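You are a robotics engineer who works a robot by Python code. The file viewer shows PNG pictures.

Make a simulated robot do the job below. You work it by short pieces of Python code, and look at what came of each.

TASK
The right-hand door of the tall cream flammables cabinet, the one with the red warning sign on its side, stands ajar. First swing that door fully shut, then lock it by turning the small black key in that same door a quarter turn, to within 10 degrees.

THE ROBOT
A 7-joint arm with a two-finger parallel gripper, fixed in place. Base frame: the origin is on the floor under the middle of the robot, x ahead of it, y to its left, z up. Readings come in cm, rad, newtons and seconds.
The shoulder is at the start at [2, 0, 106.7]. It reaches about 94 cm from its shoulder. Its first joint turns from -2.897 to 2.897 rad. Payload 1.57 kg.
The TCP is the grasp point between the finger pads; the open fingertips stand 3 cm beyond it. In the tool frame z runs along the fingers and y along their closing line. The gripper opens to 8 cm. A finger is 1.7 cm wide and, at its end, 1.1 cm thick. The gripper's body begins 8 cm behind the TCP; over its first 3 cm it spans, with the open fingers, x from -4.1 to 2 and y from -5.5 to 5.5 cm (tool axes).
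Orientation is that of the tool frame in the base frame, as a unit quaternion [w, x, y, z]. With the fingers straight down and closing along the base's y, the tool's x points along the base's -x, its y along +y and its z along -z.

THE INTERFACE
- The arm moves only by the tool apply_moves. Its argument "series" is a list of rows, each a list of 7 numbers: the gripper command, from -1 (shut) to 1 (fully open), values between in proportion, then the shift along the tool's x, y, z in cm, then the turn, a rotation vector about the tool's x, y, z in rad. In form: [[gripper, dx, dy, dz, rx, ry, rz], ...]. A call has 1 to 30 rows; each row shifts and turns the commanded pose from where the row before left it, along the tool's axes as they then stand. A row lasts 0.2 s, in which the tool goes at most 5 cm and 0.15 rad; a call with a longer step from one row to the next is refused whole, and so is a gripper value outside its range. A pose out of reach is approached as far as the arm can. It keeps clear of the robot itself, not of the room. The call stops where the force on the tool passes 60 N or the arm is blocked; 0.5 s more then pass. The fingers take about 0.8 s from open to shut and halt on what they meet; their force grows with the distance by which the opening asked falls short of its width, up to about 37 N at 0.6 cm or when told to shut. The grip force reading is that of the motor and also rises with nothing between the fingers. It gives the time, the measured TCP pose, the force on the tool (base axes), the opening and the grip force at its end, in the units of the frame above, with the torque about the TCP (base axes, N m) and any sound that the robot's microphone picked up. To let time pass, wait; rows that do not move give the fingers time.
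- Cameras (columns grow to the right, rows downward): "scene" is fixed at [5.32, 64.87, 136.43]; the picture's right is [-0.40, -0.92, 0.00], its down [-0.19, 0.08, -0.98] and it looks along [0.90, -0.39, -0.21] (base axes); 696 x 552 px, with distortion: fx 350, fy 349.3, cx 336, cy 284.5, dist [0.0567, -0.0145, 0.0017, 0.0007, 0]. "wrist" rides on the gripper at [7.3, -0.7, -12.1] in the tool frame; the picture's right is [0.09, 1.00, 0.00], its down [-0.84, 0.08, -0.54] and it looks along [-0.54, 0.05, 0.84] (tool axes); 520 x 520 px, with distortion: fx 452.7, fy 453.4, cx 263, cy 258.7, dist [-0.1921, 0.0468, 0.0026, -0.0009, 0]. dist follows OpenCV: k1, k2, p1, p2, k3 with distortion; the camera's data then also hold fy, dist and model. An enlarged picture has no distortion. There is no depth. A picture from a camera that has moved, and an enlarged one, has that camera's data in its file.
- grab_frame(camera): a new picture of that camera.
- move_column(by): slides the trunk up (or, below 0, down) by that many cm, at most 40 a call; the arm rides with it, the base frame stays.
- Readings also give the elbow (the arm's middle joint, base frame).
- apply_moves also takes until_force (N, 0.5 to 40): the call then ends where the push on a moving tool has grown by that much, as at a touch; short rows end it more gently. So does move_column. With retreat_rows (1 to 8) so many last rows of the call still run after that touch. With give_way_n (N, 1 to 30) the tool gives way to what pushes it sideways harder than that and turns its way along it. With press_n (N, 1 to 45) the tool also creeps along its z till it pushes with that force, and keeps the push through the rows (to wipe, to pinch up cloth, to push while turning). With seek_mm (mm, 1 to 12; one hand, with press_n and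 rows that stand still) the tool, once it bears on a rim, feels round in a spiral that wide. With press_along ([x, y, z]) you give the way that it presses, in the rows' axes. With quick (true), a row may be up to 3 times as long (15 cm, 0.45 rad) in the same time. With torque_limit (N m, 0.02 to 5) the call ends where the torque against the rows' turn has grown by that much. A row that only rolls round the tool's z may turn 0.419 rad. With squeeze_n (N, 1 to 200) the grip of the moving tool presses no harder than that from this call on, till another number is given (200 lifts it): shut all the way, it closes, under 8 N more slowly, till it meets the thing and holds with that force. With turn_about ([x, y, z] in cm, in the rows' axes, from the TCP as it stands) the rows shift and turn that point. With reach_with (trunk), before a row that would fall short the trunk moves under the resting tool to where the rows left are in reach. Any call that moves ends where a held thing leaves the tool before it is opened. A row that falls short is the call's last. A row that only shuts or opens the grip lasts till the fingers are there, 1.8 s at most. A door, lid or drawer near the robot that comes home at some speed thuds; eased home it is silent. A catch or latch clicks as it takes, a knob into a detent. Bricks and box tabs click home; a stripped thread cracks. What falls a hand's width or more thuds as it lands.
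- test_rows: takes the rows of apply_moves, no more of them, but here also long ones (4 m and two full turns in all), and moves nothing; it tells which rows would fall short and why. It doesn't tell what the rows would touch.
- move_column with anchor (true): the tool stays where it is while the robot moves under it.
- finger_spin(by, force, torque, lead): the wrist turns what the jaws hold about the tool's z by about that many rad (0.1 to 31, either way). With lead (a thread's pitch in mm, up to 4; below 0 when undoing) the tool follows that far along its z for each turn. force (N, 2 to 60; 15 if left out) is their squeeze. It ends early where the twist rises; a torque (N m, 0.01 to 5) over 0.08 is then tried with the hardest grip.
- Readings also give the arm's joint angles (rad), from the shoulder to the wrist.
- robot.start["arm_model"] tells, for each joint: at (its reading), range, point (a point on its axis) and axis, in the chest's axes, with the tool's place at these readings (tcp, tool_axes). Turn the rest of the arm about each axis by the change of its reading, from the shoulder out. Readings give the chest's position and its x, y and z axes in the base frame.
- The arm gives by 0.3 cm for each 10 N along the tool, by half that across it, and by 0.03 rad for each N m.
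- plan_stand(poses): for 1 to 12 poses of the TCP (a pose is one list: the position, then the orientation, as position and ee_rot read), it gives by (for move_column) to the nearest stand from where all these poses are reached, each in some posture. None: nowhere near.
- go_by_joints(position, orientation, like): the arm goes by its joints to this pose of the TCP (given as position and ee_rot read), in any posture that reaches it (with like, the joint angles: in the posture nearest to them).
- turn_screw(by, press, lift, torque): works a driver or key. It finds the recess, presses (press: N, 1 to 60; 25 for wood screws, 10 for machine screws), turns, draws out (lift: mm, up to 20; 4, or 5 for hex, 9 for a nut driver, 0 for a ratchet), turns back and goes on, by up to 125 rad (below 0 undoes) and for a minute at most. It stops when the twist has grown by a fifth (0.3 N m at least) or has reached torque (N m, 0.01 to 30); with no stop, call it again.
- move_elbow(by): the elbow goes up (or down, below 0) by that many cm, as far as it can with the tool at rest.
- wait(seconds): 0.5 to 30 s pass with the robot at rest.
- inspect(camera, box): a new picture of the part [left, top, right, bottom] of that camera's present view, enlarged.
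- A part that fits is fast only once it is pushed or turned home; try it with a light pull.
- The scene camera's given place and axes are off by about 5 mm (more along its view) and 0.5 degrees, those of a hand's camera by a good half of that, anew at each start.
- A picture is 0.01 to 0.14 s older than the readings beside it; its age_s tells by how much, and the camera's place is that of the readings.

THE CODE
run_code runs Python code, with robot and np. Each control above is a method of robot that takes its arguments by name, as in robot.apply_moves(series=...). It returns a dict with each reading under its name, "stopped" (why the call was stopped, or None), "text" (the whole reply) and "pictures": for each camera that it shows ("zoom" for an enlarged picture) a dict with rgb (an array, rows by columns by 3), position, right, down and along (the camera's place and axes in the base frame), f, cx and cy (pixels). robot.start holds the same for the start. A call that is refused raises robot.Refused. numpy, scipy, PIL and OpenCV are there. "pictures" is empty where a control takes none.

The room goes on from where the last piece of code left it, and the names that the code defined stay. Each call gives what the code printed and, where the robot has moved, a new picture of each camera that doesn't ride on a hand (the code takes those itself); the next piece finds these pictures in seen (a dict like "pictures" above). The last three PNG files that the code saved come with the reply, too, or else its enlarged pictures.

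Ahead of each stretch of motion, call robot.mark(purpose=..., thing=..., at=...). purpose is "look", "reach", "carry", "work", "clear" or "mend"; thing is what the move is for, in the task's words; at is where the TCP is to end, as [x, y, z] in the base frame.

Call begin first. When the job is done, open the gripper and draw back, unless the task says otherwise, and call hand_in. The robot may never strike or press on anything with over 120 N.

Request:
begin()

```text
The code runs in /workdir/runs/start0.
t: 0.0
position: [32.05, 25.76, 133.59]
ee_rot: [0.0, -0.001, 1.0, 0.0]
wrist_force: [-0.5, 0.0, 0.4]
torque: [-0.02, -0.01, -0.01]
gripper_width: 8.01
grip_force: 0.1
joint angles: [-0.967, 0.108, -0.3, 1.164, 0.033, 1.874, 0.679]
elbow: [6.87, 5.4, 141.81]
trunk travel left (down, up): [-8.2, 3.3]
chest position: [-0.1, 0.02, 106.77]
chest axes: [[1.0, 0.0, 0.0], [0.0, 1.0, 0.0], [0.0, 0.0, 1.0]]
at 0 s; pictures: scene
```

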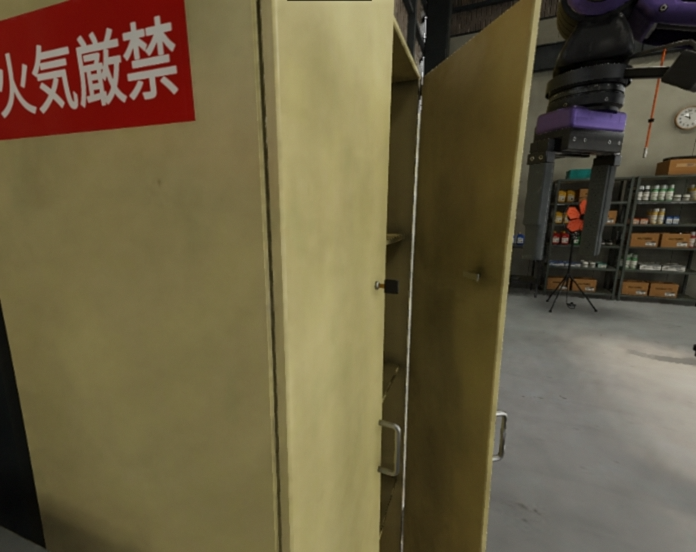

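```python
from PIL import Image
import json
print({k:v for k,v in robot.start.items() if k not in('pictures',)})
def save(p,name):
    Image.fromarray(p['rgb']).save(name)
def info(p):
    print({k:v for k,v in p.items() if k!='rgb'})
r=robot.grab_frame(camera='scene'); S0=r['pictures']['scene']; info(S0)
r=robot.grab_frame(camera='wrist'); W0=r['pictures']['wrist']; info(W0)
Image.fromarray(S0['rgb']).resize((1392,1104),Image.LANCZOS).save('s0.png')
save(W0,'w0.png')
```

```text
{'stopped': None, 'text': 't: 0.0\nposition: [32.05, 25.76, 133.59]\nee_rot: [0.0, -0.001, 1.0, 0.0]\nwrist_force: [-0.5, 0.0, 0.4]\ntorque: [-0.02, -0.01, -0.01]\ngripper_width: 8.01\ngrip_force: 0.1\njoint angles: [-0.967, 0.108, -0.3, 1.164, 0.033, 1.874, 0.679]\nelbow: [6.87, 5.4, 141.81]\ntrunk travel left (down, up): [-8.2, 3.3]\nchest position: [-0.1, 0.02, 106.77]\nchest axes: [[1.0, 0.0, 0.0], [0.0, 1.0, 0.0], [0.0, 0.0, 1.0]]', 't': 0.0, 'position': [32.05, 25.76, 133.59], 'ee_rot': [0.0, -0.001, 1.0, 0.0], 'wrist_force': [-0.5, 0.0, 0.4], 'torque': [-0.02, -0.01, -0.01], 'gripper_width': 8.01, 'grip_force': 0.1, 'joint angles': [-0.967, 0.108, -0.3, 1.164, 0.033, 1.874, 0.679], 'elbow': [6.87, 5.4, 141.81], 'trunk travel left (down, up)': [-8.2, 3.3], 'chest position': [-0.1, 0.02, 106.77], 'chest axes': [[1.0, 0.0, 0.0], [0.0, 1.0, 0.0], [0.0, 0.0, 1.0]], 'arm_model': {'at': [-0.96761, 0.10769, -0.30037, 1.16431, 0.03299, 1.87413, 0.67893], 'range': [[-2.86234, 2.86234], [-1.46608, 2.05949], [-2.56563, 2.56563], [0.03491, 2.56563], [-2.86234, 2.86234], [-2.00713, 2.00713], [-3.00197, 3.00197]], 'point': [[2.0, 0.0, -15.0], [2.0, 0.0, 0.0], [2.66, 0.96, 10.74], [7.01, 5.4, 35.42], [14.42, 11.53, 42.2], [32.09, 25.79, 49.31], [32.1, 25.79, 42.31]], 'axis': [[0.0, 0.0, -1.0], [-0.8235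, 0.5673, 0.0], [0.0609, 0.0885, 0.9942], [-0.6198, 0.7841, -0.0318], [0.7427, 0.5992, 0.2988], [-0.6278, 0.7784, -0.0002], [0.0003, -0.0001, -1.0]], 'slides': [False, False, False, False, False, False, False], 'tcp': [32.1, 25.78, 26.81], 'tool_axes': [[-1.0, 0.0001, -0.0003], [0.0001, 1.0, -0.0001], [0.0003, -0.0001, -1.0]]}}
{'position': array([  5.32,  64.87, 136.43]), 'right': array([-0.3971, -0.9178,  0.    ]), 'down': array([-0.1893,  0.0819, -0.9785]), 'along': array([ 0.898 , -0.3886, -0.2062]), 'f': 350.0, 'cx': 336.0, 'cy': 284.5, 'fy': 349.3, 'dist': array([ 0.0567, -0.0145,  0.0017,  0.0007,  0.    ]), 'model': 'radial', 'age_s': 0.071}
{'position': array([ 25.  ,  25.12, 145.58]), 'right': array([-9.150e-02,  9.958e-01,  4.000e-04]), 'down': array([0.8369, 0.0766, 0.542 ]), 'along': array([ 0.5397,  0.0499, -0.8404]), 'f': 452.7, 'cx': 263.0, 'cy': 258.7, 'fy': 453.4, 'dist': array([-0.1921,  0.0468,  0.0026, -0.0009,  0.    ]), 'model': 'radial', 'age_s': 0.049}
at 0 s; pictures: s0.png, w0.png
```

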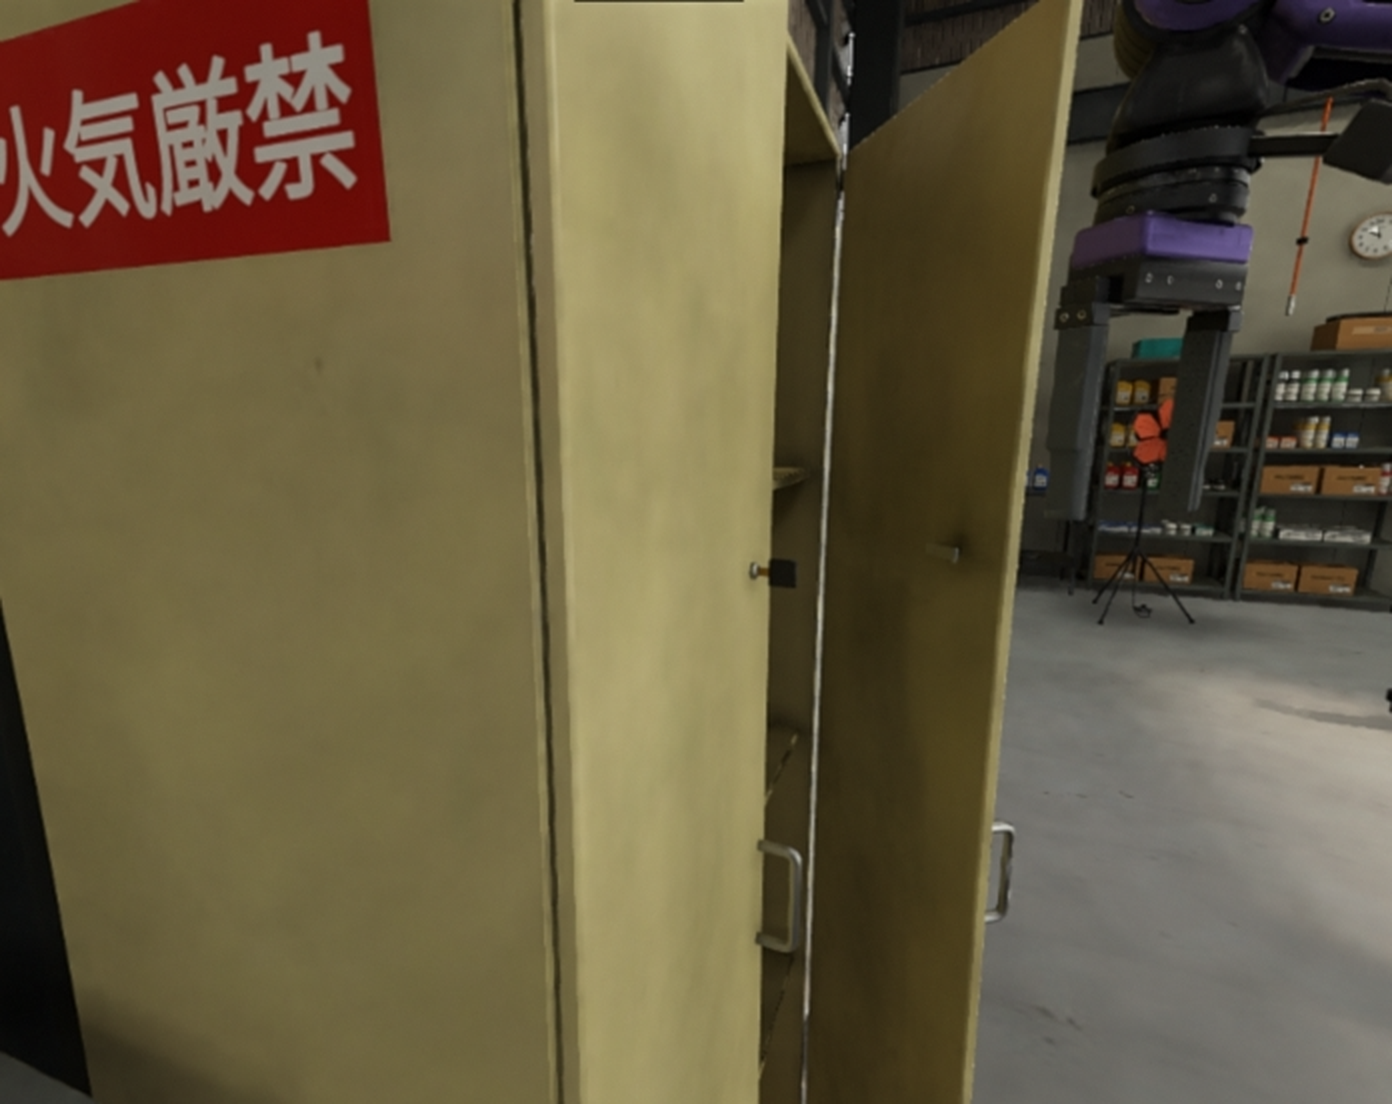

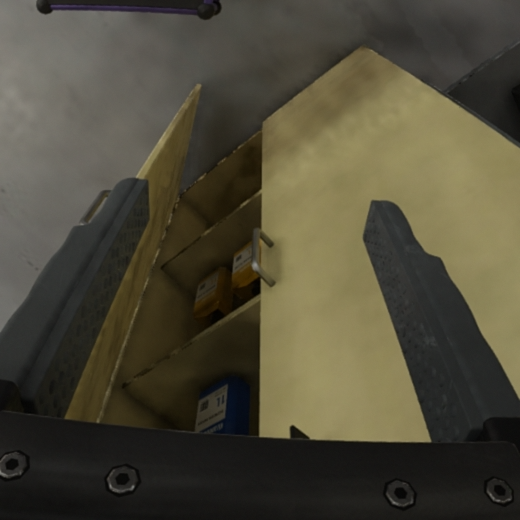

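```python
import cv2
from scipy.spatial.transform import Rotation as Rot
def ray(p,u,v):
    K=np.array([[p['f'],0,p['cx']],[0,p.get('fy',p['f']),p['cy']],[0,0,1]])
    d=np.array(p.get('dist',np.zeros(5)),float)
    x,y=cv2.undistortPointsIter(np.array([[[u,v]]],float),K,d,None,None,(3,100,1e-9))[0,0]
    w=np.array(p['right'])*x+np.array(p['down'])*y+np.array(p['along'])
    return np.array(p['position'],float),w/np.linalg.norm(w)
def proj(p,P):
    K=np.array([[p['f'],0,p['cx']],[0,p.get('fy',p['f']),p['cy']],[0,0,1]])
    d=np.array(p.get('dist',np.zeros(5)),float)
    R=np.array([p['right'],p['down'],p['along']])
    Q=(np.atleast_2d(P)-p['position'])@R.T
    return cv2.projectPoints(Q,np.zeros(3),np.zeros(3),K,d)[0][:,0]
def tri(*rs):
    A=np.zeros((3,3));b=np.zeros(3)
    for o,d in rs:
        M=np.eye(3)-np.outer(d,d);A+=M;b+=M@o
    P=np.linalg.solve(A,b)
    return P.round(2),[round(float(np.linalg.norm(np.cross(P-o,d))),2) for o,d in rs]
def atz(r,z):
    o,d=r; return (o+d*(z-o[2])/d[2]).round(2)
def zoom(cam,box,name):
    z=robot.inspect(camera=cam,box=box)['pictures']['zoom']; save(z,name); return z
Z1=zoom('scene',[360,240,500,380],'z1.png');info(Z1);print(Z1['rgb'].shape)
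Z2=zoom('scene',[370,370,520,520],'z2.png')
Z3=zoom('wrist',[60,60,300,300],'z3.png');info(Z3)
```

```text
{'position': array([  5.32,  64.87, 136.43]), 'right': array([-0.3971, -0.9178,  0.    ]), 'down': array([-0.1893,  0.0819, -0.9785]), 'along': array([ 0.898 , -0.3886, -0.2062]), 'f': 1376.0, 'cx': -17.3, 'cy': 175.1, 'age_s': 0.071}
(549, 696, 3)
{'position': array([ 25.  ,  25.12, 145.58]), 'right': array([-9.150e-02,  9.958e-01,  4.000e-04]), 'down': array([0.8369, 0.0766, 0.542 ]), 'along': array([ 0.5397,  0.0499, -0.8404]), 'f': 907.4, 'cx': 442.3, 'cy': 434.0, 'age_s': 0.049}
at 0 s; pictures: z1.png, z2.png, z3.png
```

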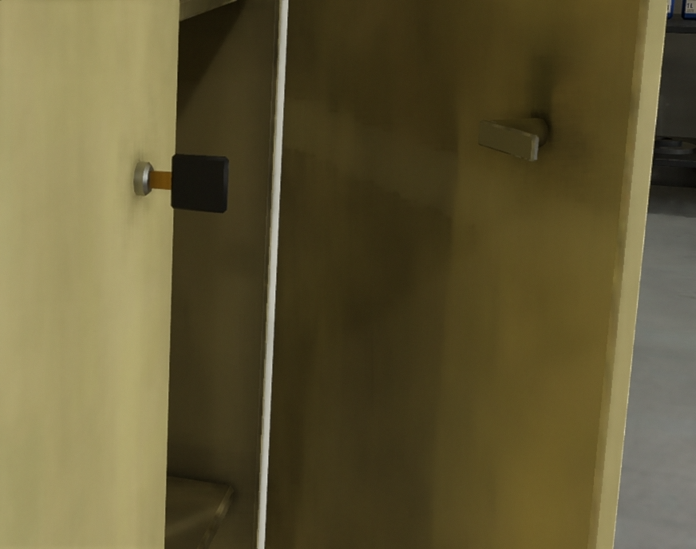

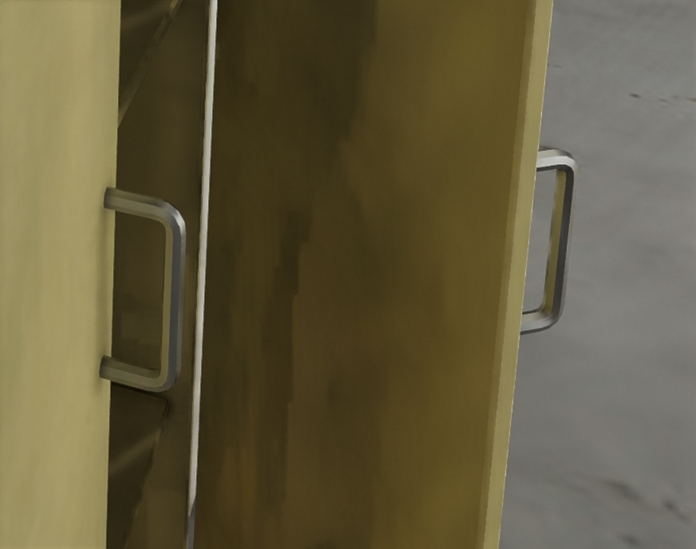

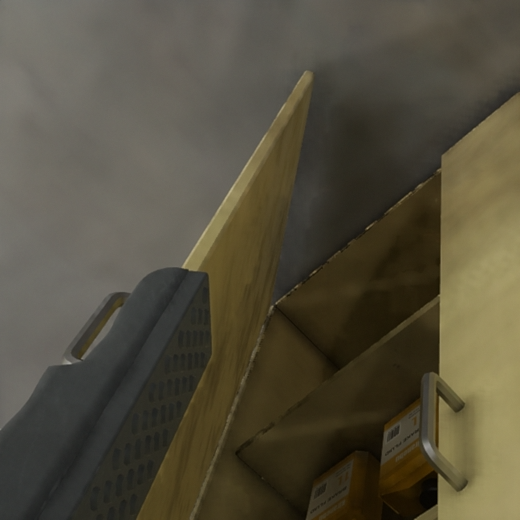

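```python
print('Lhandle top base',tri(ray(Z2,106,197),ray(Z3,460,483)))
print('Lhandle bot base',tri(ray(Z2,103,367),ray(Z3,459,407)))
print('Lhandle top out',tri(ray(Z2,175,214),ray(Z3,427,443)))
print('Lhandle bot out',tri(ray(Z2,168,384),ray(Z3,429,378)))
print('Rhandle top out',tri(ray(Z2,568,158),ray(Z3,70,358)))
print('Rhandle bot out',tri(ray(Z2,553,318),ray(Z3,114,297)))
def tri2(a,b):
    (o1,d1),(o2,d2)=a,b
    t=np.linalg.solve(np.array([d1[:2],-d2[:2]]).T,(o2-o1)[:2]); return (o1+t[0]*d1).round(2),(o2+t[1]*d2).round(2)
print('L door free edge',tri2(ray(Z2,113,280),ray(Z3,441,250)))
print('L door free edge bottom',tri2(ray(Z2,113,280),ray(Z3,442,155)))
print('R door free edge outer',tri2(ray(Z2,535,180),ray(Z3,186,262)))
print('R door free edge outer bot',tri2(ray(Z2,535,180),ray(Z3,306,70)))
print('R door free edge inner',tri2(ray(Z2,517,180),ray(Z3,198,268)))
print('hinge',tri2(ray(Z2,203,280),ray(Z3,230,420)))
print('hinge bot',tri2(ray(Z2,203,280),ray(Z3,273,307)))
print('L door hinge edge',tri2(ray(S0,284,280),ray(W0,363,46)))
print('L key',tri(ray(Z1,226,211),ray(W0,291,426)))
Z4=zoom('wrist',[200,380,360,470],'z4.png')
Z5=zoom('wrist',[250,0,520,270],'z5.png')
Z6=zoom('scene',[370,0,570,160],'z6.png')
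```

```text
Lhandle top base (array([63.14, 29.94, 92.61]), [0.05, 0.05])
Lhandle bot base (array([63.14, 29.98, 81.71]), [0.12, 0.12])
Lhandle top out (array([59.94, 27.34, 92.72]), [0.15, 0.15])
Lhandle bot out (array([60.57, 27.26, 81.71]), [0.2, 0.2])
Rhandle top out (array([54.97,  3.55, 93.24]), [0.01, 0.01])
Rhandle bot out (array([55.59,  2.87, 82.02]), [0.17, 0.17])
L door free edge (array([64.34, 28.62, 86.14]), array([64.34, 28.62, 44.56]))
L door free edge bottom (array([64.17, 28.73, 86.28]), array([64.17, 28.73,  5.91]))
R door free edge outer (array([53.36,  7.98, 93.87]), array([53.36,  7.98, 79.84]))
R door free edge outer bot (array([53.1 ,  8.29, 94.1 ]), array([53.1 ,  8.29,  9.04]))
R door free edge inner (array([53.82,  8.85, 93.82]), array([53.82,  8.85, 79.73]))
hinge (array([91.13,  2.89, 60.61]), array([91.13,  2.89, 43.18]))
hinge bot (array([90.68,  3.22, 61.  ]), array([90.68,  3.22,  8.68]))
L door hinge edge (array([ 37.86,  56.28, 129.87]), array([37.86, 56.28,  4.54]))
L key (array([ 56.84,  30.47, 121.86]), [0.06, 0.06])
at 0 s; pictures: z4.png, z5.png, z6.png
```

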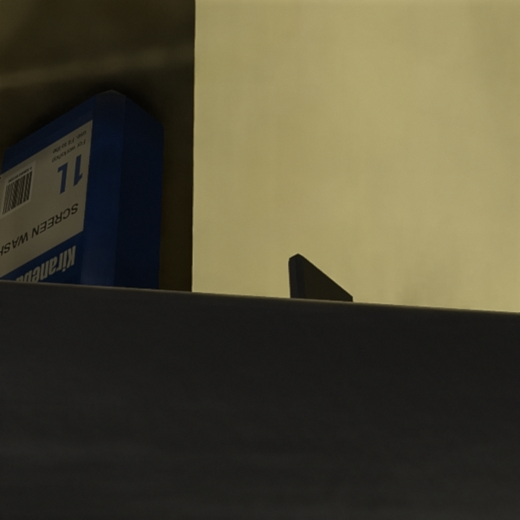

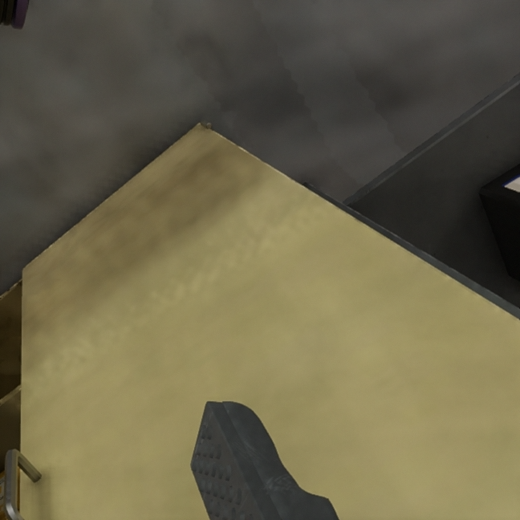

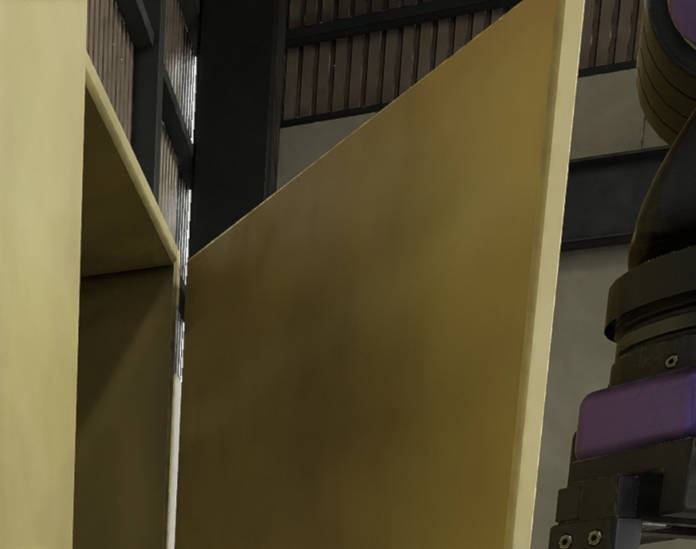

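```python
def onplane(r,P0,nrm):
    o,d=r; nrm=np.array([nrm[0],nrm[1],0.]);P0=np.array([P0[0],P0[1],0.]); return (o+d*((P0-o)@nrm)/(d@nrm)).round(2)
A=np.array([37.86,56.28]);B=np.array([64.3,28.65]);tdir=(B-A)/np.linalg.norm(B-A);nin=np.array([-tdir[1],tdir[0]]);print(tdir,nin,np.degrees(np.arctan2(nin[1],nin[0])))
# left key in its own plane
for nm,uv in dict(base=(137,178),collar=(149,178),bow0=(172,182),bow1=(228,184),top=(200,155),bot=(200,211)).items():
    P=onplane(ray(Z1,*uv),[56.84,30.47],tdir); print(nm,P,round((B-P[:2])@nin,2))
dd=np.array([53.82,8.85])-np.array([91,2.3]);dd/=np.linalg.norm(dd);dn=np.array([dd[1],-dd[0]]);print(dd,dn)
print('barrel base',onplane(ray(Z1,538,130),[53.82,8.85],dn))
for off in (1,1.5,2,2.5):
    print(off,[onplane(ray(Z1,*uv),np.array([53.82,8.85])+dn*off,dn) for uv in [(479,122),(479,144),(531,135),(531,161)]])
Z7=zoom('scene',[450,255,500,300],'z7.png')

AM=robot.start['arm_model']
def fk(q,chest=np.array([-0.1,0.02,106.77])):
    R=np.eye(3);t=np.zeros(3);pts=[]
    for i in range(7):
        p=np.array(AM['point'][i]);a=np.array(AM['axis'][i]);a=a/np.linalg.norm(a)
        pts.append(R@p+t+chest)
        Ri=Rot.from_rotvec(a*(q[i]-AM['at'][i])).as_matrix()
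        t=R@(p-Ri@p)+t;R=R@Ri
    return R@np.array(AM['tcp'])+t+chest,R@np.array(AM['tool_axes']).T,np.array(pts)
def Rq(q): return Rot.from_quat([q[1],q[2],q[3],q[0]])
def qR(R): x,y,z,w=R.as_quat(); return [w,x,y,z]
def Ryaw(deg):
    c,s=np.cos(np.radians(deg)),np.sin(np.radians(deg))
    return Rot.from_matrix(np.array([[0,0,-1],[-s,c,0],[c,s,0]]).T)
def rows_from(p0,R0,poses,g):
    rows=[];p=np.array(p0,float);R=R0
    for i,(P,Rn) in enumerate(poses):
        gi=g[i] if hasattr(g,'__len__') else g
        rows.append([float(gi),*map(float,R.inv().apply(np.array(P)-p)),*map(float,(R.inv()*Rn).as_rotvec())]);p=np.array(P);R=Rn
    return rows
from scipy.spatial.transform import Slerp
p0=np.array(robot.start['position']);R0=Rq(robot.start['ee_rot'])
p1=np.array([53.5,-7.5,123.5]);R1=Ryaw(66)
pc=np.array([35,-5,128])
N=22
u=np.linspace(0,1,N+1)[1:];s=0.5*u+0.5*(3*u**2-2*u**3)
sl=Slerp([0,1],Rot.concatenate([R0,R1]))
poses=[((1-k)**2*p0+2*k*(1-k)*pc+k*k*p1,sl(k)) for k in s]
rows=rows_from(p0,R0,poses,1)
print(np.linalg.norm(np.array(rows)[:,1:4],axis=1).max(),np.linalg.norm(np.array(rows)[:,4:],axis=1).max())
for P,R in poses[::2]: print(P.round(1),(P+R.apply([0,0,-22.5])).round(1),(P+R.apply([7.3,0,-12])).round(1))
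print(robot.test_rows(series=rows)['text'])
print(robot.plan_stand(poses=[[59,4,123.3]+qR(Ryaw(80)),[66.8,21.7,123.3]+qR(Ryaw(44))])['text'])
```

```text
[ 0.69137699 -0.72249419] [0.72249419 0.69137699] 43.73920894610809
base [ 59.92  33.42 123.1 ] -0.13
collar [ 59.51  33.02 123.15] 0.44
bow0 [ 58.71  32.26 123.05] 1.54
bow1 [ 56.83  30.46 123.18] 4.15
top [ 57.8   31.39 124.41] 2.8
bot [ 57.73  31.33 121.8 ] 2.89
[-0.98483418  0.17349822] [0.17349822 0.98483418]
barrel base [ 61.33   7.53 123.32]
1 [array([ 65.48,   7.81, 123.13]), array([ 65.32,   7.84, 121.88]), array([ 60.69,   8.66, 123.23]), array([ 60.5 ,   8.69, 121.84])]
1.5 [array([ 64.82,   8.43, 123.28]), array([ 64.66,   8.46, 122.04]), array([ 60.08,   9.27, 123.37]), array([ 59.9 ,   9.3 , 121.99])]
2 [array([ 64.16,   9.06, 123.42]), array([ 64.01,   9.09, 122.2 ]), array([ 59.48,   9.88, 123.52]), array([ 59.29,   9.92, 122.15])]
2.5 [array([ 63.51,   9.68, 123.57]), array([ 63.35,   9.71, 122.36]), array([ 58.87,  10.5 , 123.66]), array([ 58.69,  10.53, 122.31])]
2.570475590900367 0.10613132792000571
[ 32.2  24.2 133.3] [ 31.4  23.7 155.8] [ 24.5  23.7 145. ]
[ 32.7  20.3 132.6] [ 29.9  18.3 154.8] [ 24.   18.6 143.4]
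[ 33.6  15.6 131.6] [ 28.4  11.6 153.2] [ 23.9  12.5 141.2]
[ 34.9  10.8 130.6] [ 27.3   4.4 150.7] [ 24.3   6.  138.4]
[ 36.7   6.2 129.4] [ 27.   -3.  147.6] [ 25.6  -0.4 135.1]
[ 38.9   2.1 128.3] [ 27.6  -9.8 143.7] [ 27.9  -6.1 131.5]
[ 41.5  -1.3 127.1] [ 29.4 -15.8 139.4] [ 31.1 -10.7 127.8]
[ 44.4  -3.9 126.1] [ 32.3 -20.6 135. ] [ 35.  -14.2 124.3]
[ 47.4  -5.7 125.1] [ 35.8 -24.1 130.9] [ 39.3 -16.5 121.2]
[ 50.2  -6.8 124.4] [ 39.5 -26.4 127.3] [ 43.5 -17.8 118.7]
[ 52.6  -7.4 123.7] [ 43.  -27.7 124.5] [ 47.2 -18.4 116.9]
every row is in reach
by: 0.0
at 0 s; pictures: scene, z7.png
```

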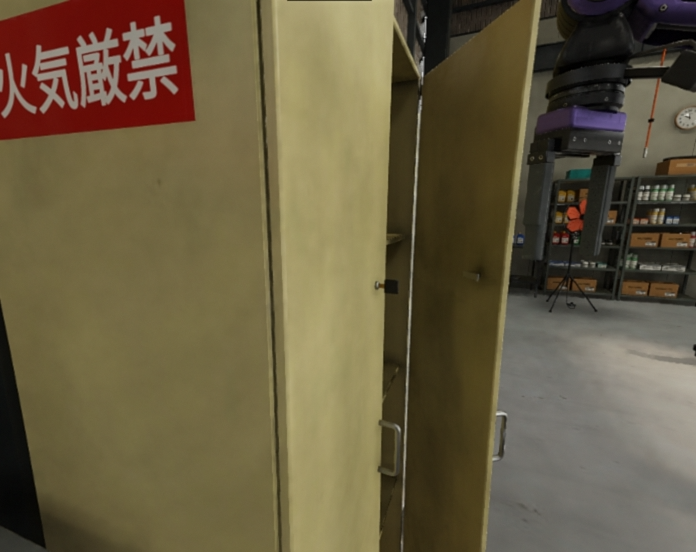

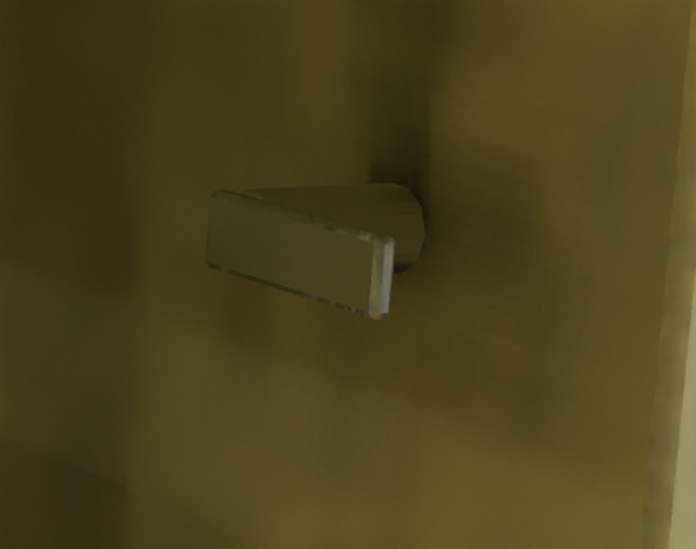

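```python
G=0.25
rows=rows_from(p0,R0,poses,G)
robot.mark(purpose='reach',thing='right-hand door of the flammables cabinet',at=p1.tolist())
r=robot.apply_moves(series=rows);print(r['text'])
W1=robot.grab_frame(camera='wrist')['pictures']['wrist'];info(W1)
Image.fromarray(W1['rgb']).resize((1040,1040),Image.LANCZOS).save('w1.png')
```

```text
t: 7.2
position: [53.51, -7.42, 123.55]
ee_rot: [0.593, -0.383, 0.595, 0.385]
wrist_force: [1.2, -1.5, -0.3]
torque: [0.01, -0.03, 0.01]
gripper_width: 4.96
grip_force: 0.1
joint angles: [1.248, 1.73, 2.204, 1.649, -0.627, 1.011, -0.787]
elbow: [16.24, -33.26, 103.12]
joints allow a turn about the tool's z of: [4.887, -2.443]
trunk travel left (down, up): [-8.2, 3.3]
chest position: [-0.11, 0.02, 106.81]
chest axes: [[1.0, 0.0, 0.0001], [0.0, 1.0, 0.0], [-0.0001, 0.0, 1.0]]
{'position': array([ 49.35, -18.74, 116.14]), 'right': array([-0.9088,  0.4077, -0.0889]), 'down': array([-0.2896, -0.4629,  0.8378]), 'along': array([0.3005, 0.7872, 0.5387]), 'f': 452.7, 'cx': 263.0, 'cy': 258.7, 'fy': 453.4, 'dist': array([-0.1921,  0.0468,  0.0026, -0.0009,  0.    ]), 'model': 'radial', 'age_s': 0.03}
at 7 s; pictures: scene, w1.png
```

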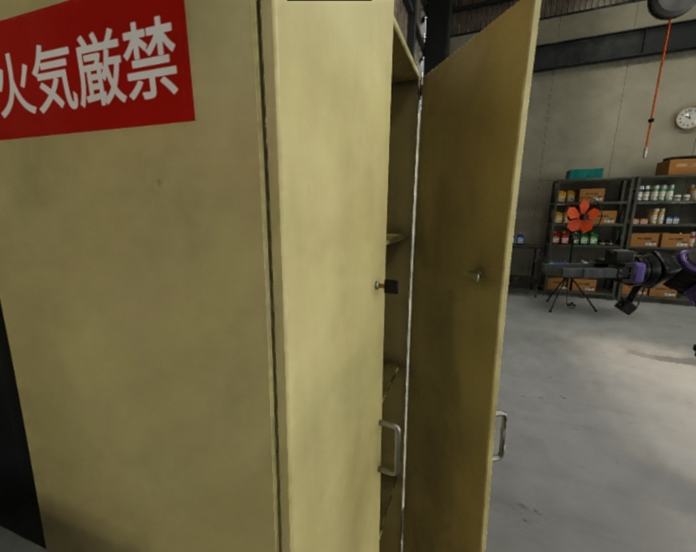

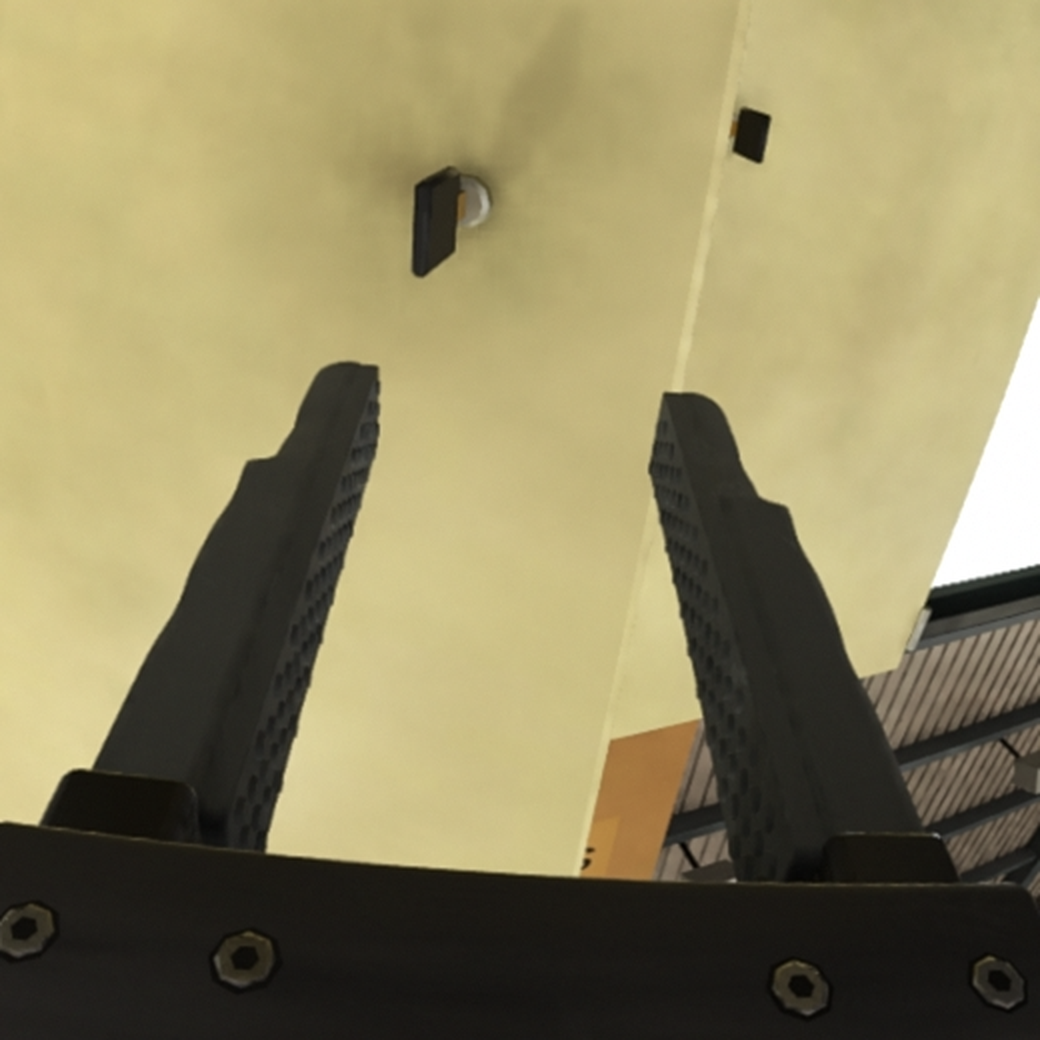

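```python
Z8=zoom('wrist',[180,65,270,155],'z8.png');info(Z8)
Z9=zoom('wrist',[330,25,420,115],'z9.png')
Z10=zoom('scene',[450,255,500,300],'z10.png')
```

```text
{'position': array([ 49.35, -18.74, 116.14]), 'right': array([-0.9088,  0.4077, -0.0889]), 'down': array([-0.2896, -0.4629,  0.8378]), 'along': array([0.3005, 0.7872, 0.5387]), 'f': 2402.1, 'cx': 470.6, 'cy': 1075.9, 'age_s': 0.03}
at 7 s; pictures: z8.png, z9.png, z10.png
```

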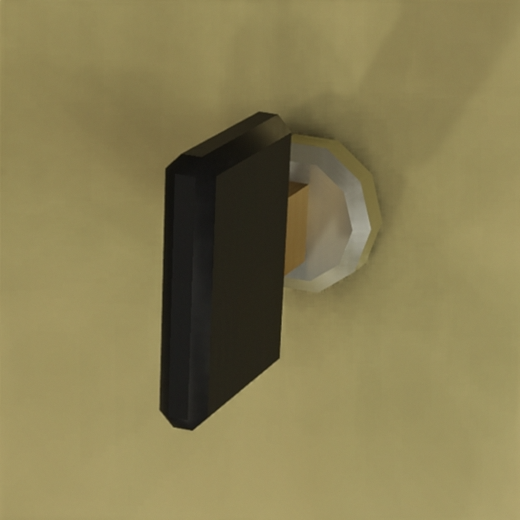

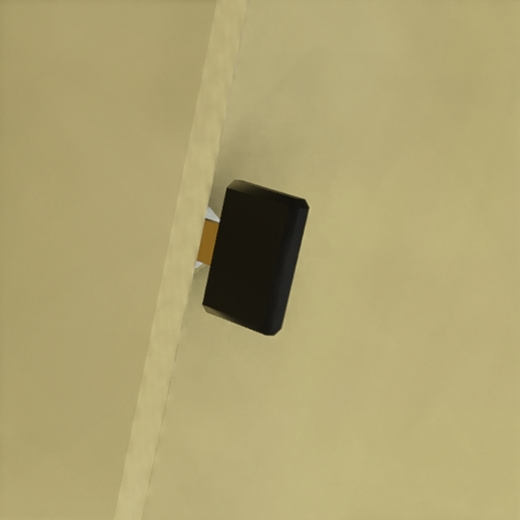

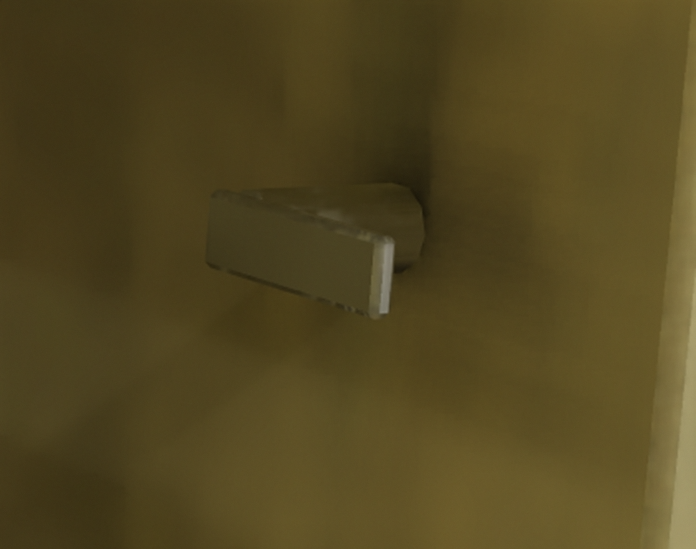

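```python
print('Lkey bottom outer',tri(ray(Z1,226,211),ray(Z4,297,255),ray(Z9,302,200)))
print('Lkey top outer',tri(ray(Z1,228,157),ray(Z9,274,335)))
print('Lkey shaft',tri(ray(Z1,171,180),ray(Z9,216,243)))
print('R edge outer: W1+W0',tri2(ray(Z9,168,260),ray(Z3,186,262)),'W1+S',tri2(ray(Z9,168,260),ray(Z1,643,250)))
print('R edge inner: W1+W0',tri2(ray(Z9,196,260),ray(Z3,198,268)),'W1+S',tri2(ray(Z9,196,260),ray(Z1,618,250)))
for z in (123.0,123.15,123.3):
    print(z,'collar front',atz(ray(Z8,298,222),z),'bow end',atz(ray(Z8,184,296),z))
Eo=tri2(ray(Z9,168,260),ray(Z1,643,250))[0]
print('collar base on face',onplane(ray(Z8,312,205),Eo,dn),'collar front',onplane(ray(Z8,298,222),Eo[:2]-dn*0.5,dn),'bow end',onplane(ray(Z8,184,296),Eo[:2]-dn*4.15,dn))
print('bow top/bot',onplane(ray(Z8,188,165),Eo[:2]-dn*4.1,dn),onplane(ray(Z8,180,428),Eo[:2]-dn*4.1,dn))
# door top edge direction from the scene picture (horizontal line)
n_=np.cross(ray(Z6,190,259)[1],ray(Z6,520,1)[1]);d_=np.cross(n_,[0,0,1]);d_/=np.linalg.norm(d_);print(d_,np.degrees(np.arctan2(d_[1],d_[0])))
n_=np.cross(ray(Z3,313,75)[1],ray(Z3,273,303)[1]);d_=np.cross(n_,[0,0,1]);d_/=np.linalg.norm(d_);print(d_,np.degrees(np.arctan2(d_[1],d_[0])))
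n_=np.cross(ray(Z5,23,269)[1],ray(Z5,200,123)[1]);d_=np.cross(n_,[0,0,1]);d_/=np.linalg.norm(d_);print(d_,np.degrees(np.arctan2(d_[1],d_[0])))
# fingertips in the tool frame
pT=np.array(r['position']);RT=Rq(r['ee_rot'])
for uv,y in (((378/2,366/2),-2.48),((664/2,392/2),2.48)):
    o,d=ray(W1,*uv);o=RT.inv().apply(o-pT);d=RT.inv().apply(d);print(o+d*(3-o[2])/d[2])
```

```text
Lkey bottom outer (array([ 57.13,  30.48, 121.57]), [0.31, 0.14, 0.25])
Lkey top outer (array([ 57.16,  30.32, 124.1 ]), [0.25, 0.25])
Lkey shaft (array([ 59.07,  32.12, 122.8 ]), [0.25, 0.25])
R edge outer: W1+W0 (array([ 54.75,   7.14, 119.64]), array([54.75,  7.14, 76.61])) W1+S (array([ 54.63,   6.55, 119.56]), array([ 54.63,   6.55, 118.08]))
R edge inner: W1+W0 (array([ 54.69,   8.35, 119.76]), array([54.69,  8.35, 77.74])) W1+S (array([ 54.67,   8.26, 119.75]), array([ 54.67,   8.26, 118.25]))
123.0 collar front [ 62.35   6.85 123.  ] bow end [ 61.79   3.25 123.  ]
123.15 collar front [ 62.64   7.41 123.15] bow end [ 62.06   3.73 123.15]
123.3 collar front [ 62.92   7.97 123.3 ] bow end [ 62.34   4.21 123.3 ]
collar base on face [ 61.43   5.35 122.39] collar front [ 61.34   4.86 122.47] bow end [ 60.67   1.27 122.38]
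bow top/bot [ 60.69   1.32 121.22] [ 60.71   1.32 123.66]
[-0.98292489  0.18400722  0.        ] 169.39674312082852
[-0.98642749  0.16419743  0.        ] 170.54938500216082
[ 0.70184313 -0.71233154  0.        ] -45.42493377188456
[ 0.76108847 -2.91862269  3.        ]
[0.72625249 2.29304426 3.        ]
at 7 s; pictures: none, as the robot has not moved
```

```python
def ease(N): 
    u=np.linspace(0,1,N+1)[1:];return 0.5*u+0.5*(3*u**2-2*u**3)
pcmd,Rcmd=p1.copy(),R1
p2=np.array([60.2,-0.1,122.7]);pc=np.array([58.6,-4.2,122.9])
poses=[((1-k)**2*pcmd+2*k*(1-k)*pc+k*k*p2,Ryaw(66+8*k)) for k in ease(7)]
rows=rows_from(pcmd,Rcmd,poses,G)
print(robot.test_rows(series=rows)['text'])
robot.mark(purpose='reach',thing='right-hand door of the flammables cabinet',at=p2.tolist())
r=robot.apply_moves(series=rows);print(r['text']);r2=r
pcmd,Rcmd=poses[-1]
W2=robot.grab_frame(camera='wrist')['pictures']['wrist'];info(W2)
Image.fromarray(W2['rgb']).resize((1040,1040),Image.LANCZOS).save('w2.png')
Z11=zoom('wrist',[180,110,340,270],'z11.png');info(Z11)
```

```text
every row is in reach
t: 9.1
position: [60.51, -0.2, 122.59]
ee_rot: [0.565, -0.426, 0.565, 0.425]
wrist_force: [0.4, -0.6, -0.6]
torque: [-0.03, 0.02, 0.0]
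gripper_width: 4.96
grip_force: 0.0
joint angles: [0.979, 1.681, 2.164, 1.412, -0.592, 1.066, -0.918]
elbow: [24.57, -28.21, 105.06]
joints allow a turn about the tool's z of: [4.887, -2.269]
trunk travel left (down, up): [-8.2, 3.3]
chest position: [-0.09, 0.02, 106.8]
chest axes: [[1.0, 0.0, -0.0001], [0.0, 1.0, 0.0], [0.0001, 0.0, 1.0]]
{'position': array([ 57.74, -11.97, 115.29]), 'right': array([-0.9576,  0.2729, -0.0932]), 'down': array([-0.2238, -0.499 ,  0.8371]), 'along': array([0.1818, 0.8225, 0.5389]), 'f': 452.7, 'cx': 263.0, 'cy': 258.7, 'fy': 453.4, 'dist': array([-0.1921,  0.0468,  0.0026, -0.0009,  0.    ]), 'model': 'radial', 'age_s': 0.022}
{'position': array([ 57.74, -11.97, 115.29]), 'right': array([-0.9576,  0.2729, -0.0932]), 'down': array([-0.2238, -0.499 ,  0.8371]), 'along': array([0.1818, 0.8225, 0.5389]), 'f': 1428.3, 'cx': 269.5, 'cy': 483.6, 'age_s': 0.022}
at 9 s; pictures: scene, w2.png, z11.png
```

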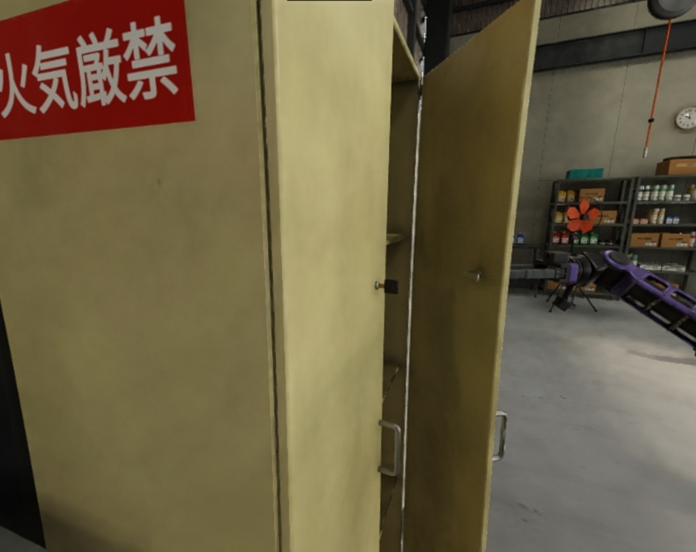

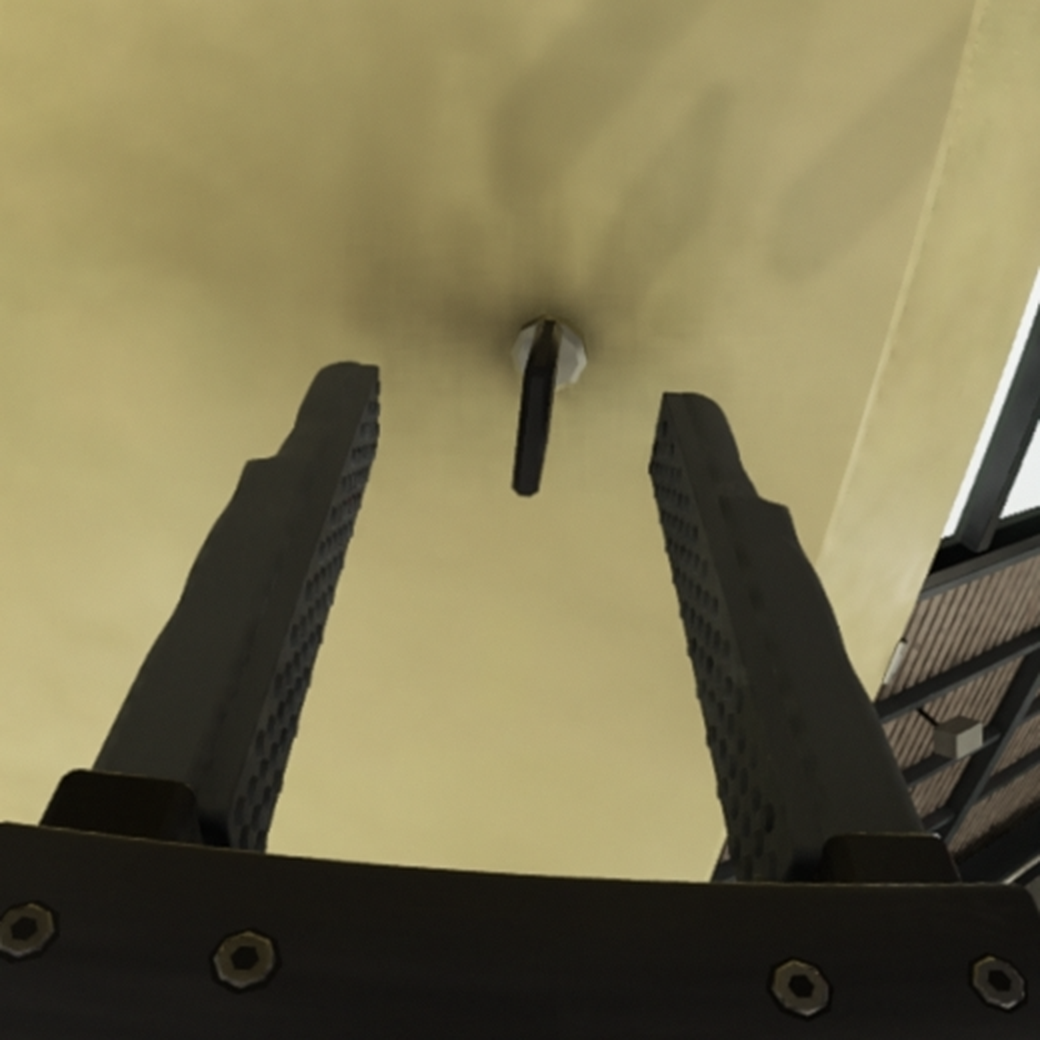

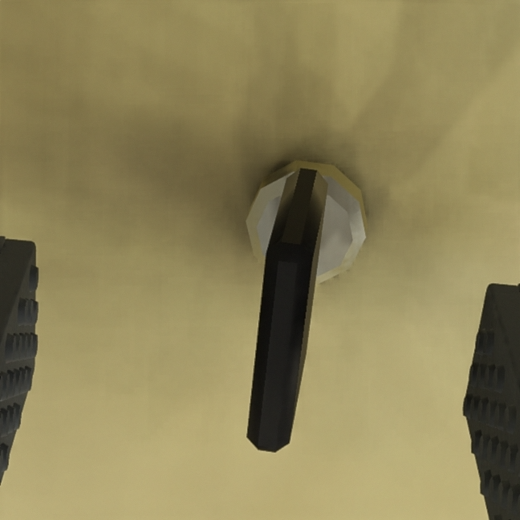

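```python
pts={}
for nm,a,b in [('far bot',(267,113),(308,169)),('near bot',(190,155),(291,242)),('near top',(183,429),(268,451)),('collar',(305,213),(307,222))]:
    P,e=tri(ray(Z8,*a),ray(Z11,*b));pts[nm]=P
    print(nm,P,e,Rq(r2['ee_rot']).inv().apply(P-r2['position']).round(2))
print('edge outer',tri2(ray(Z9,168,260),ray(W2,893/2,330/2)))
print('finger mid in scene',proj(S0,[np.array(p1)+R1.apply([0,y,3]) for y in(-3,3)]))
for H in ([91,1.0],[91.4,0.8],[90.8,1.4]):
    H=np.array(H);K=pts['collar'][:2]
    for a in (35,36):
        c,s=np.cos(np.radians(-a)),np.sin(np.radians(-a));Kc=H+np.array([[c,-s],[s,c]])@(K-H)
        print(H,a,Kc.round(2),((Kc-B)@nin).round(2),((Kc-B)@tdir).round(2))
```

```text
far bot [ 61.17   3.74 121.18] [0.0, 0.0] [1.41 0.46 3.97]
near bot [ 60.79   1.53 121.17] [0.01, 0.01] [1.42 0.21 1.74]
near top [ 60.8    1.56 123.74] [0.01, 0.01] [-1.15  0.21  1.77]
collar [ 61.43   5.2  122.44] [0.01, 0.01] [0.14 0.61 5.44]
edge outer (array([ 54.63,   6.56, 119.56]), array([ 54.63,   6.56, 120.92]))
finger mid in scene [[541.09554035 270.75198687]
 [558.28533914 275.79482404]]
[91.  1.] 35 [69.19 21.4 ] -1.48 8.62
[91.  1.] 36 [69.55 21.78] -0.96 8.59
[91.4  0.8] 35 [69.37 21.59] -1.21 8.61
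[91.4  0.8] 36 [69.74 21.98] -0.68 8.58
[90.8  1.4] 35 [68.92 21.36] -1.7 8.46
[90.8  1.4] 36 [69.27 21.74] -1.19 8.43
at 9 s; pictures: none, as the robot has not moved
```

```python
H=np.array([92.8,0.3]);K0=np.array([61.47,5.45]);Y0=80.3;ZK=122.5
def arc(th,gap=3.0,lat=0.2):
    a=np.radians(-th);M=np.array([[np.cos(a),-np.sin(a)],[np.sin(a),np.cos(a)]])
    y=np.radians(Y0-th);n=np.array([np.cos(y),np.sin(y)]);l=np.array([-n[1],n[0]])
    return np.r_[H+M@(K0-H)-gap*n+lat*l,ZK]
print(arc(0),arc(36))
pm=np.array(r2['position']);
poses=[(pcmd+(arc(0,3.3)-pcmd)*k,Ryaw(74)) for k in np.linspace(0,1,6)[1:]]
for th in np.linspace(0,32,25)[1:]:
    rel=-6.3*max(0,1-th/24)
    poses.append((arc(th,3.0-rel*0.048),Ryaw(Y0-th+rel)))
rows=rows_from(pcmd,Rcmd,poses,G)
print(robot.test_rows(series=rows)['text'])
robot.mark(purpose='work',thing='right-hand door of the flammables cabinet',at=arc(36).round(1).tolist())
r=robot.apply_moves(series=rows,until_force=15);print(r['text']);r3=r
print(poses[-1][0],qR(poses[-1][1]))
W3=robot.grab_frame(camera='wrist')['pictures']['wrist']
Image.fromarray(W3['rgb']).resize((1040,1040),Image.LANCZOS).save('w3.png')
Z12=zoom('wrist',[170,170,350,350],'z12.png');info(Z12)
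```

```text
[ 60.76739117   2.52658747 122.5       ] [ 68.19383036  20.92964217 122.5       ]
every row is in reach
t: 18.0
position: [66.77, 19.07, 122.43]
ee_rot: [0.647, -0.29, 0.644, 0.289]
wrist_force: [0.0, -0.5, -1.0]
torque: [0.0, 0.01, -0.02]
gripper_width: 4.96
grip_force: 0.0
joint angles: [0.845, 1.138, 1.59, 1.707, -0.824, -0.045, -0.319]
elbow: [26.48, -22.39, 122.39]
joints allow a turn about the tool's z of: [6.109, -3.665]
trunk travel left (down, up): [-8.2, 3.3]
chest position: [-0.0, -0.06, 107.01]
chest axes: [[1.0, 0.0, 0.0], [0.0, 1.0, 0.0], [0.0, 0.0, 1.0]]
[ 66.81471866  19.16294977 122.5       ] [np.float64(0.6452190237923787), np.float64(-0.28929640740321994), np.float64(0.6452190237923787), np.float64(0.28929640740321994)]
{'position': array([ 59.33,   9.61, 115.06]), 'right': array([-0.7427,  0.6627, -0.0955]), 'down': array([-0.4222, -0.3529,  0.835 ]), 'along': array([0.5197, 0.6604, 0.542 ]), 'f': 1286.4, 'cx': 268.5, 'cy': 256.5, 'age_s': 0.037}
at 18 s; pictures: scene, w3.png, z12.png
```

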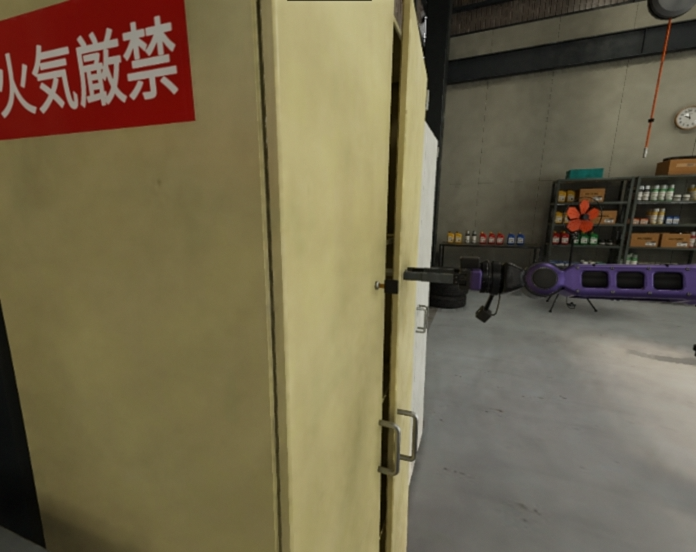

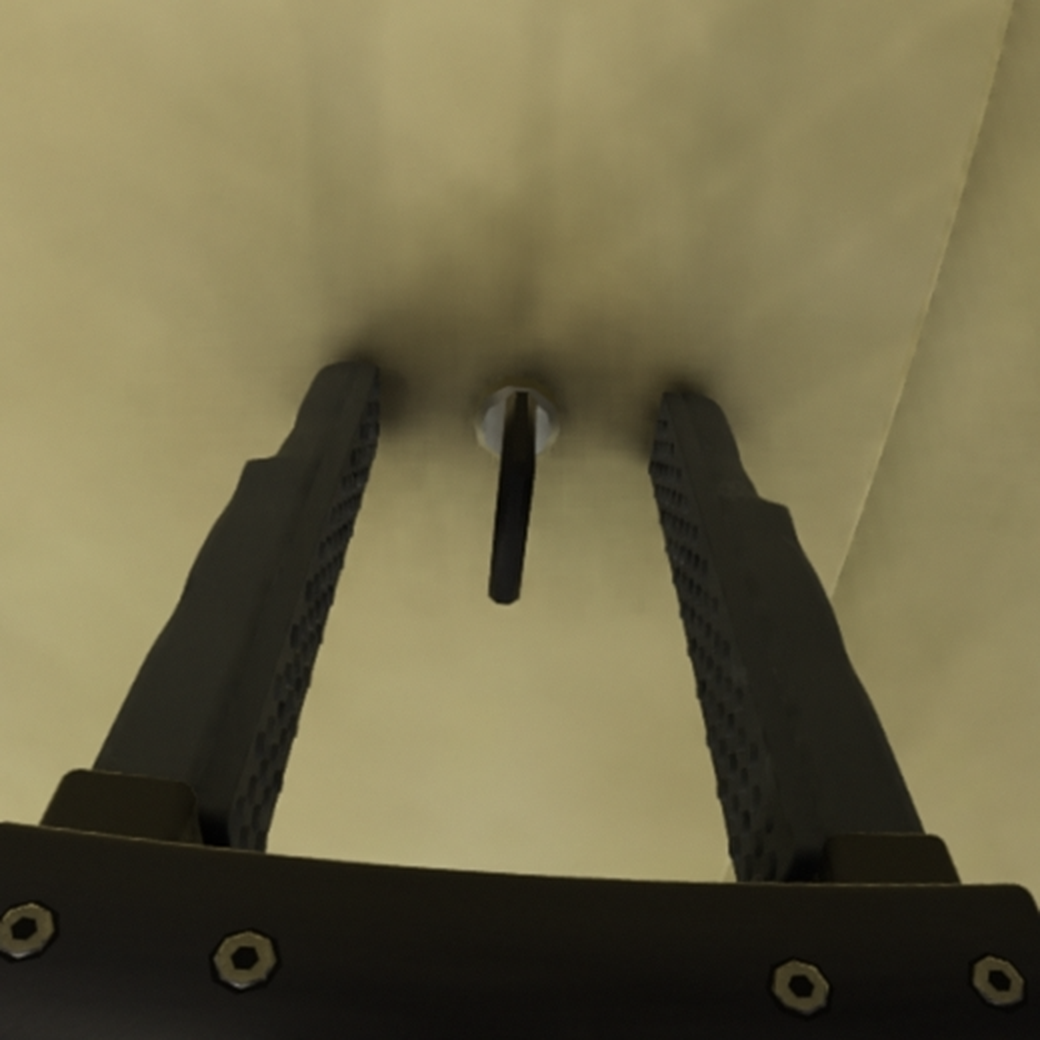

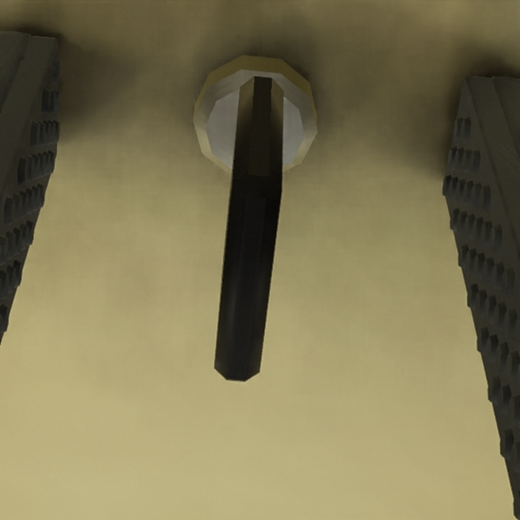

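```python
pcmd,Rcmd=poses[-1]
ths=np.r_[np.linspace(32,35,7)[1:],np.linspace(35,38.5,13)[1:]]
poses=[(arc(th),Ryaw(max(Y0-th,44.3))) for th in ths]
rows=rows_from(pcmd,Rcmd,poses,G)
r=robot.apply_moves(series=rows,until_force=9);print(r['text']);r4=r
W4=robot.grab_frame(camera='wrist')['pictures']['wrist']
Image.fromarray(W4['rgb']).resize((1040,1040),Image.LANCZOS).save('w4.png')
Z13=zoom('wrist',[170,170,350,350],'z13.png')
Z14=zoom('scene',[340,230,480,490],'z14.png')
```

```text
t: 21.4
position: [68.33, 21.08, 122.43]
ee_rot: [0.656, -0.266, 0.653, 0.268]
wrist_force: [-1.8, -1.6, 0.4]
torque: [-0.06, -0.01, 0.11]
gripper_width: 4.96
grip_force: 0.0
joint angles: [0.759, 0.988, 1.433, 1.679, -0.71, -0.183, -0.281]
elbow: [26.29, -18.19, 126.5]
joints allow a turn about the tool's z of: [6.109, -3.665]
trunk travel left (down, up): [-8.6, 2.9]
chest position: [-0.01, -0.07, 107.0]
chest axes: [[1.0, 0.0, 0.0002], [0.0, 1.0, 0.0002], [-0.0002, -0.0002, 1.0]]
heard: click
stopped in row 14: the force on the tool changed by as much as was asked; the commanded pose now lies on the row's line, as far along as the tool got
at 21 s; pictures: scene, w4.png, z13.png, z14.png
```

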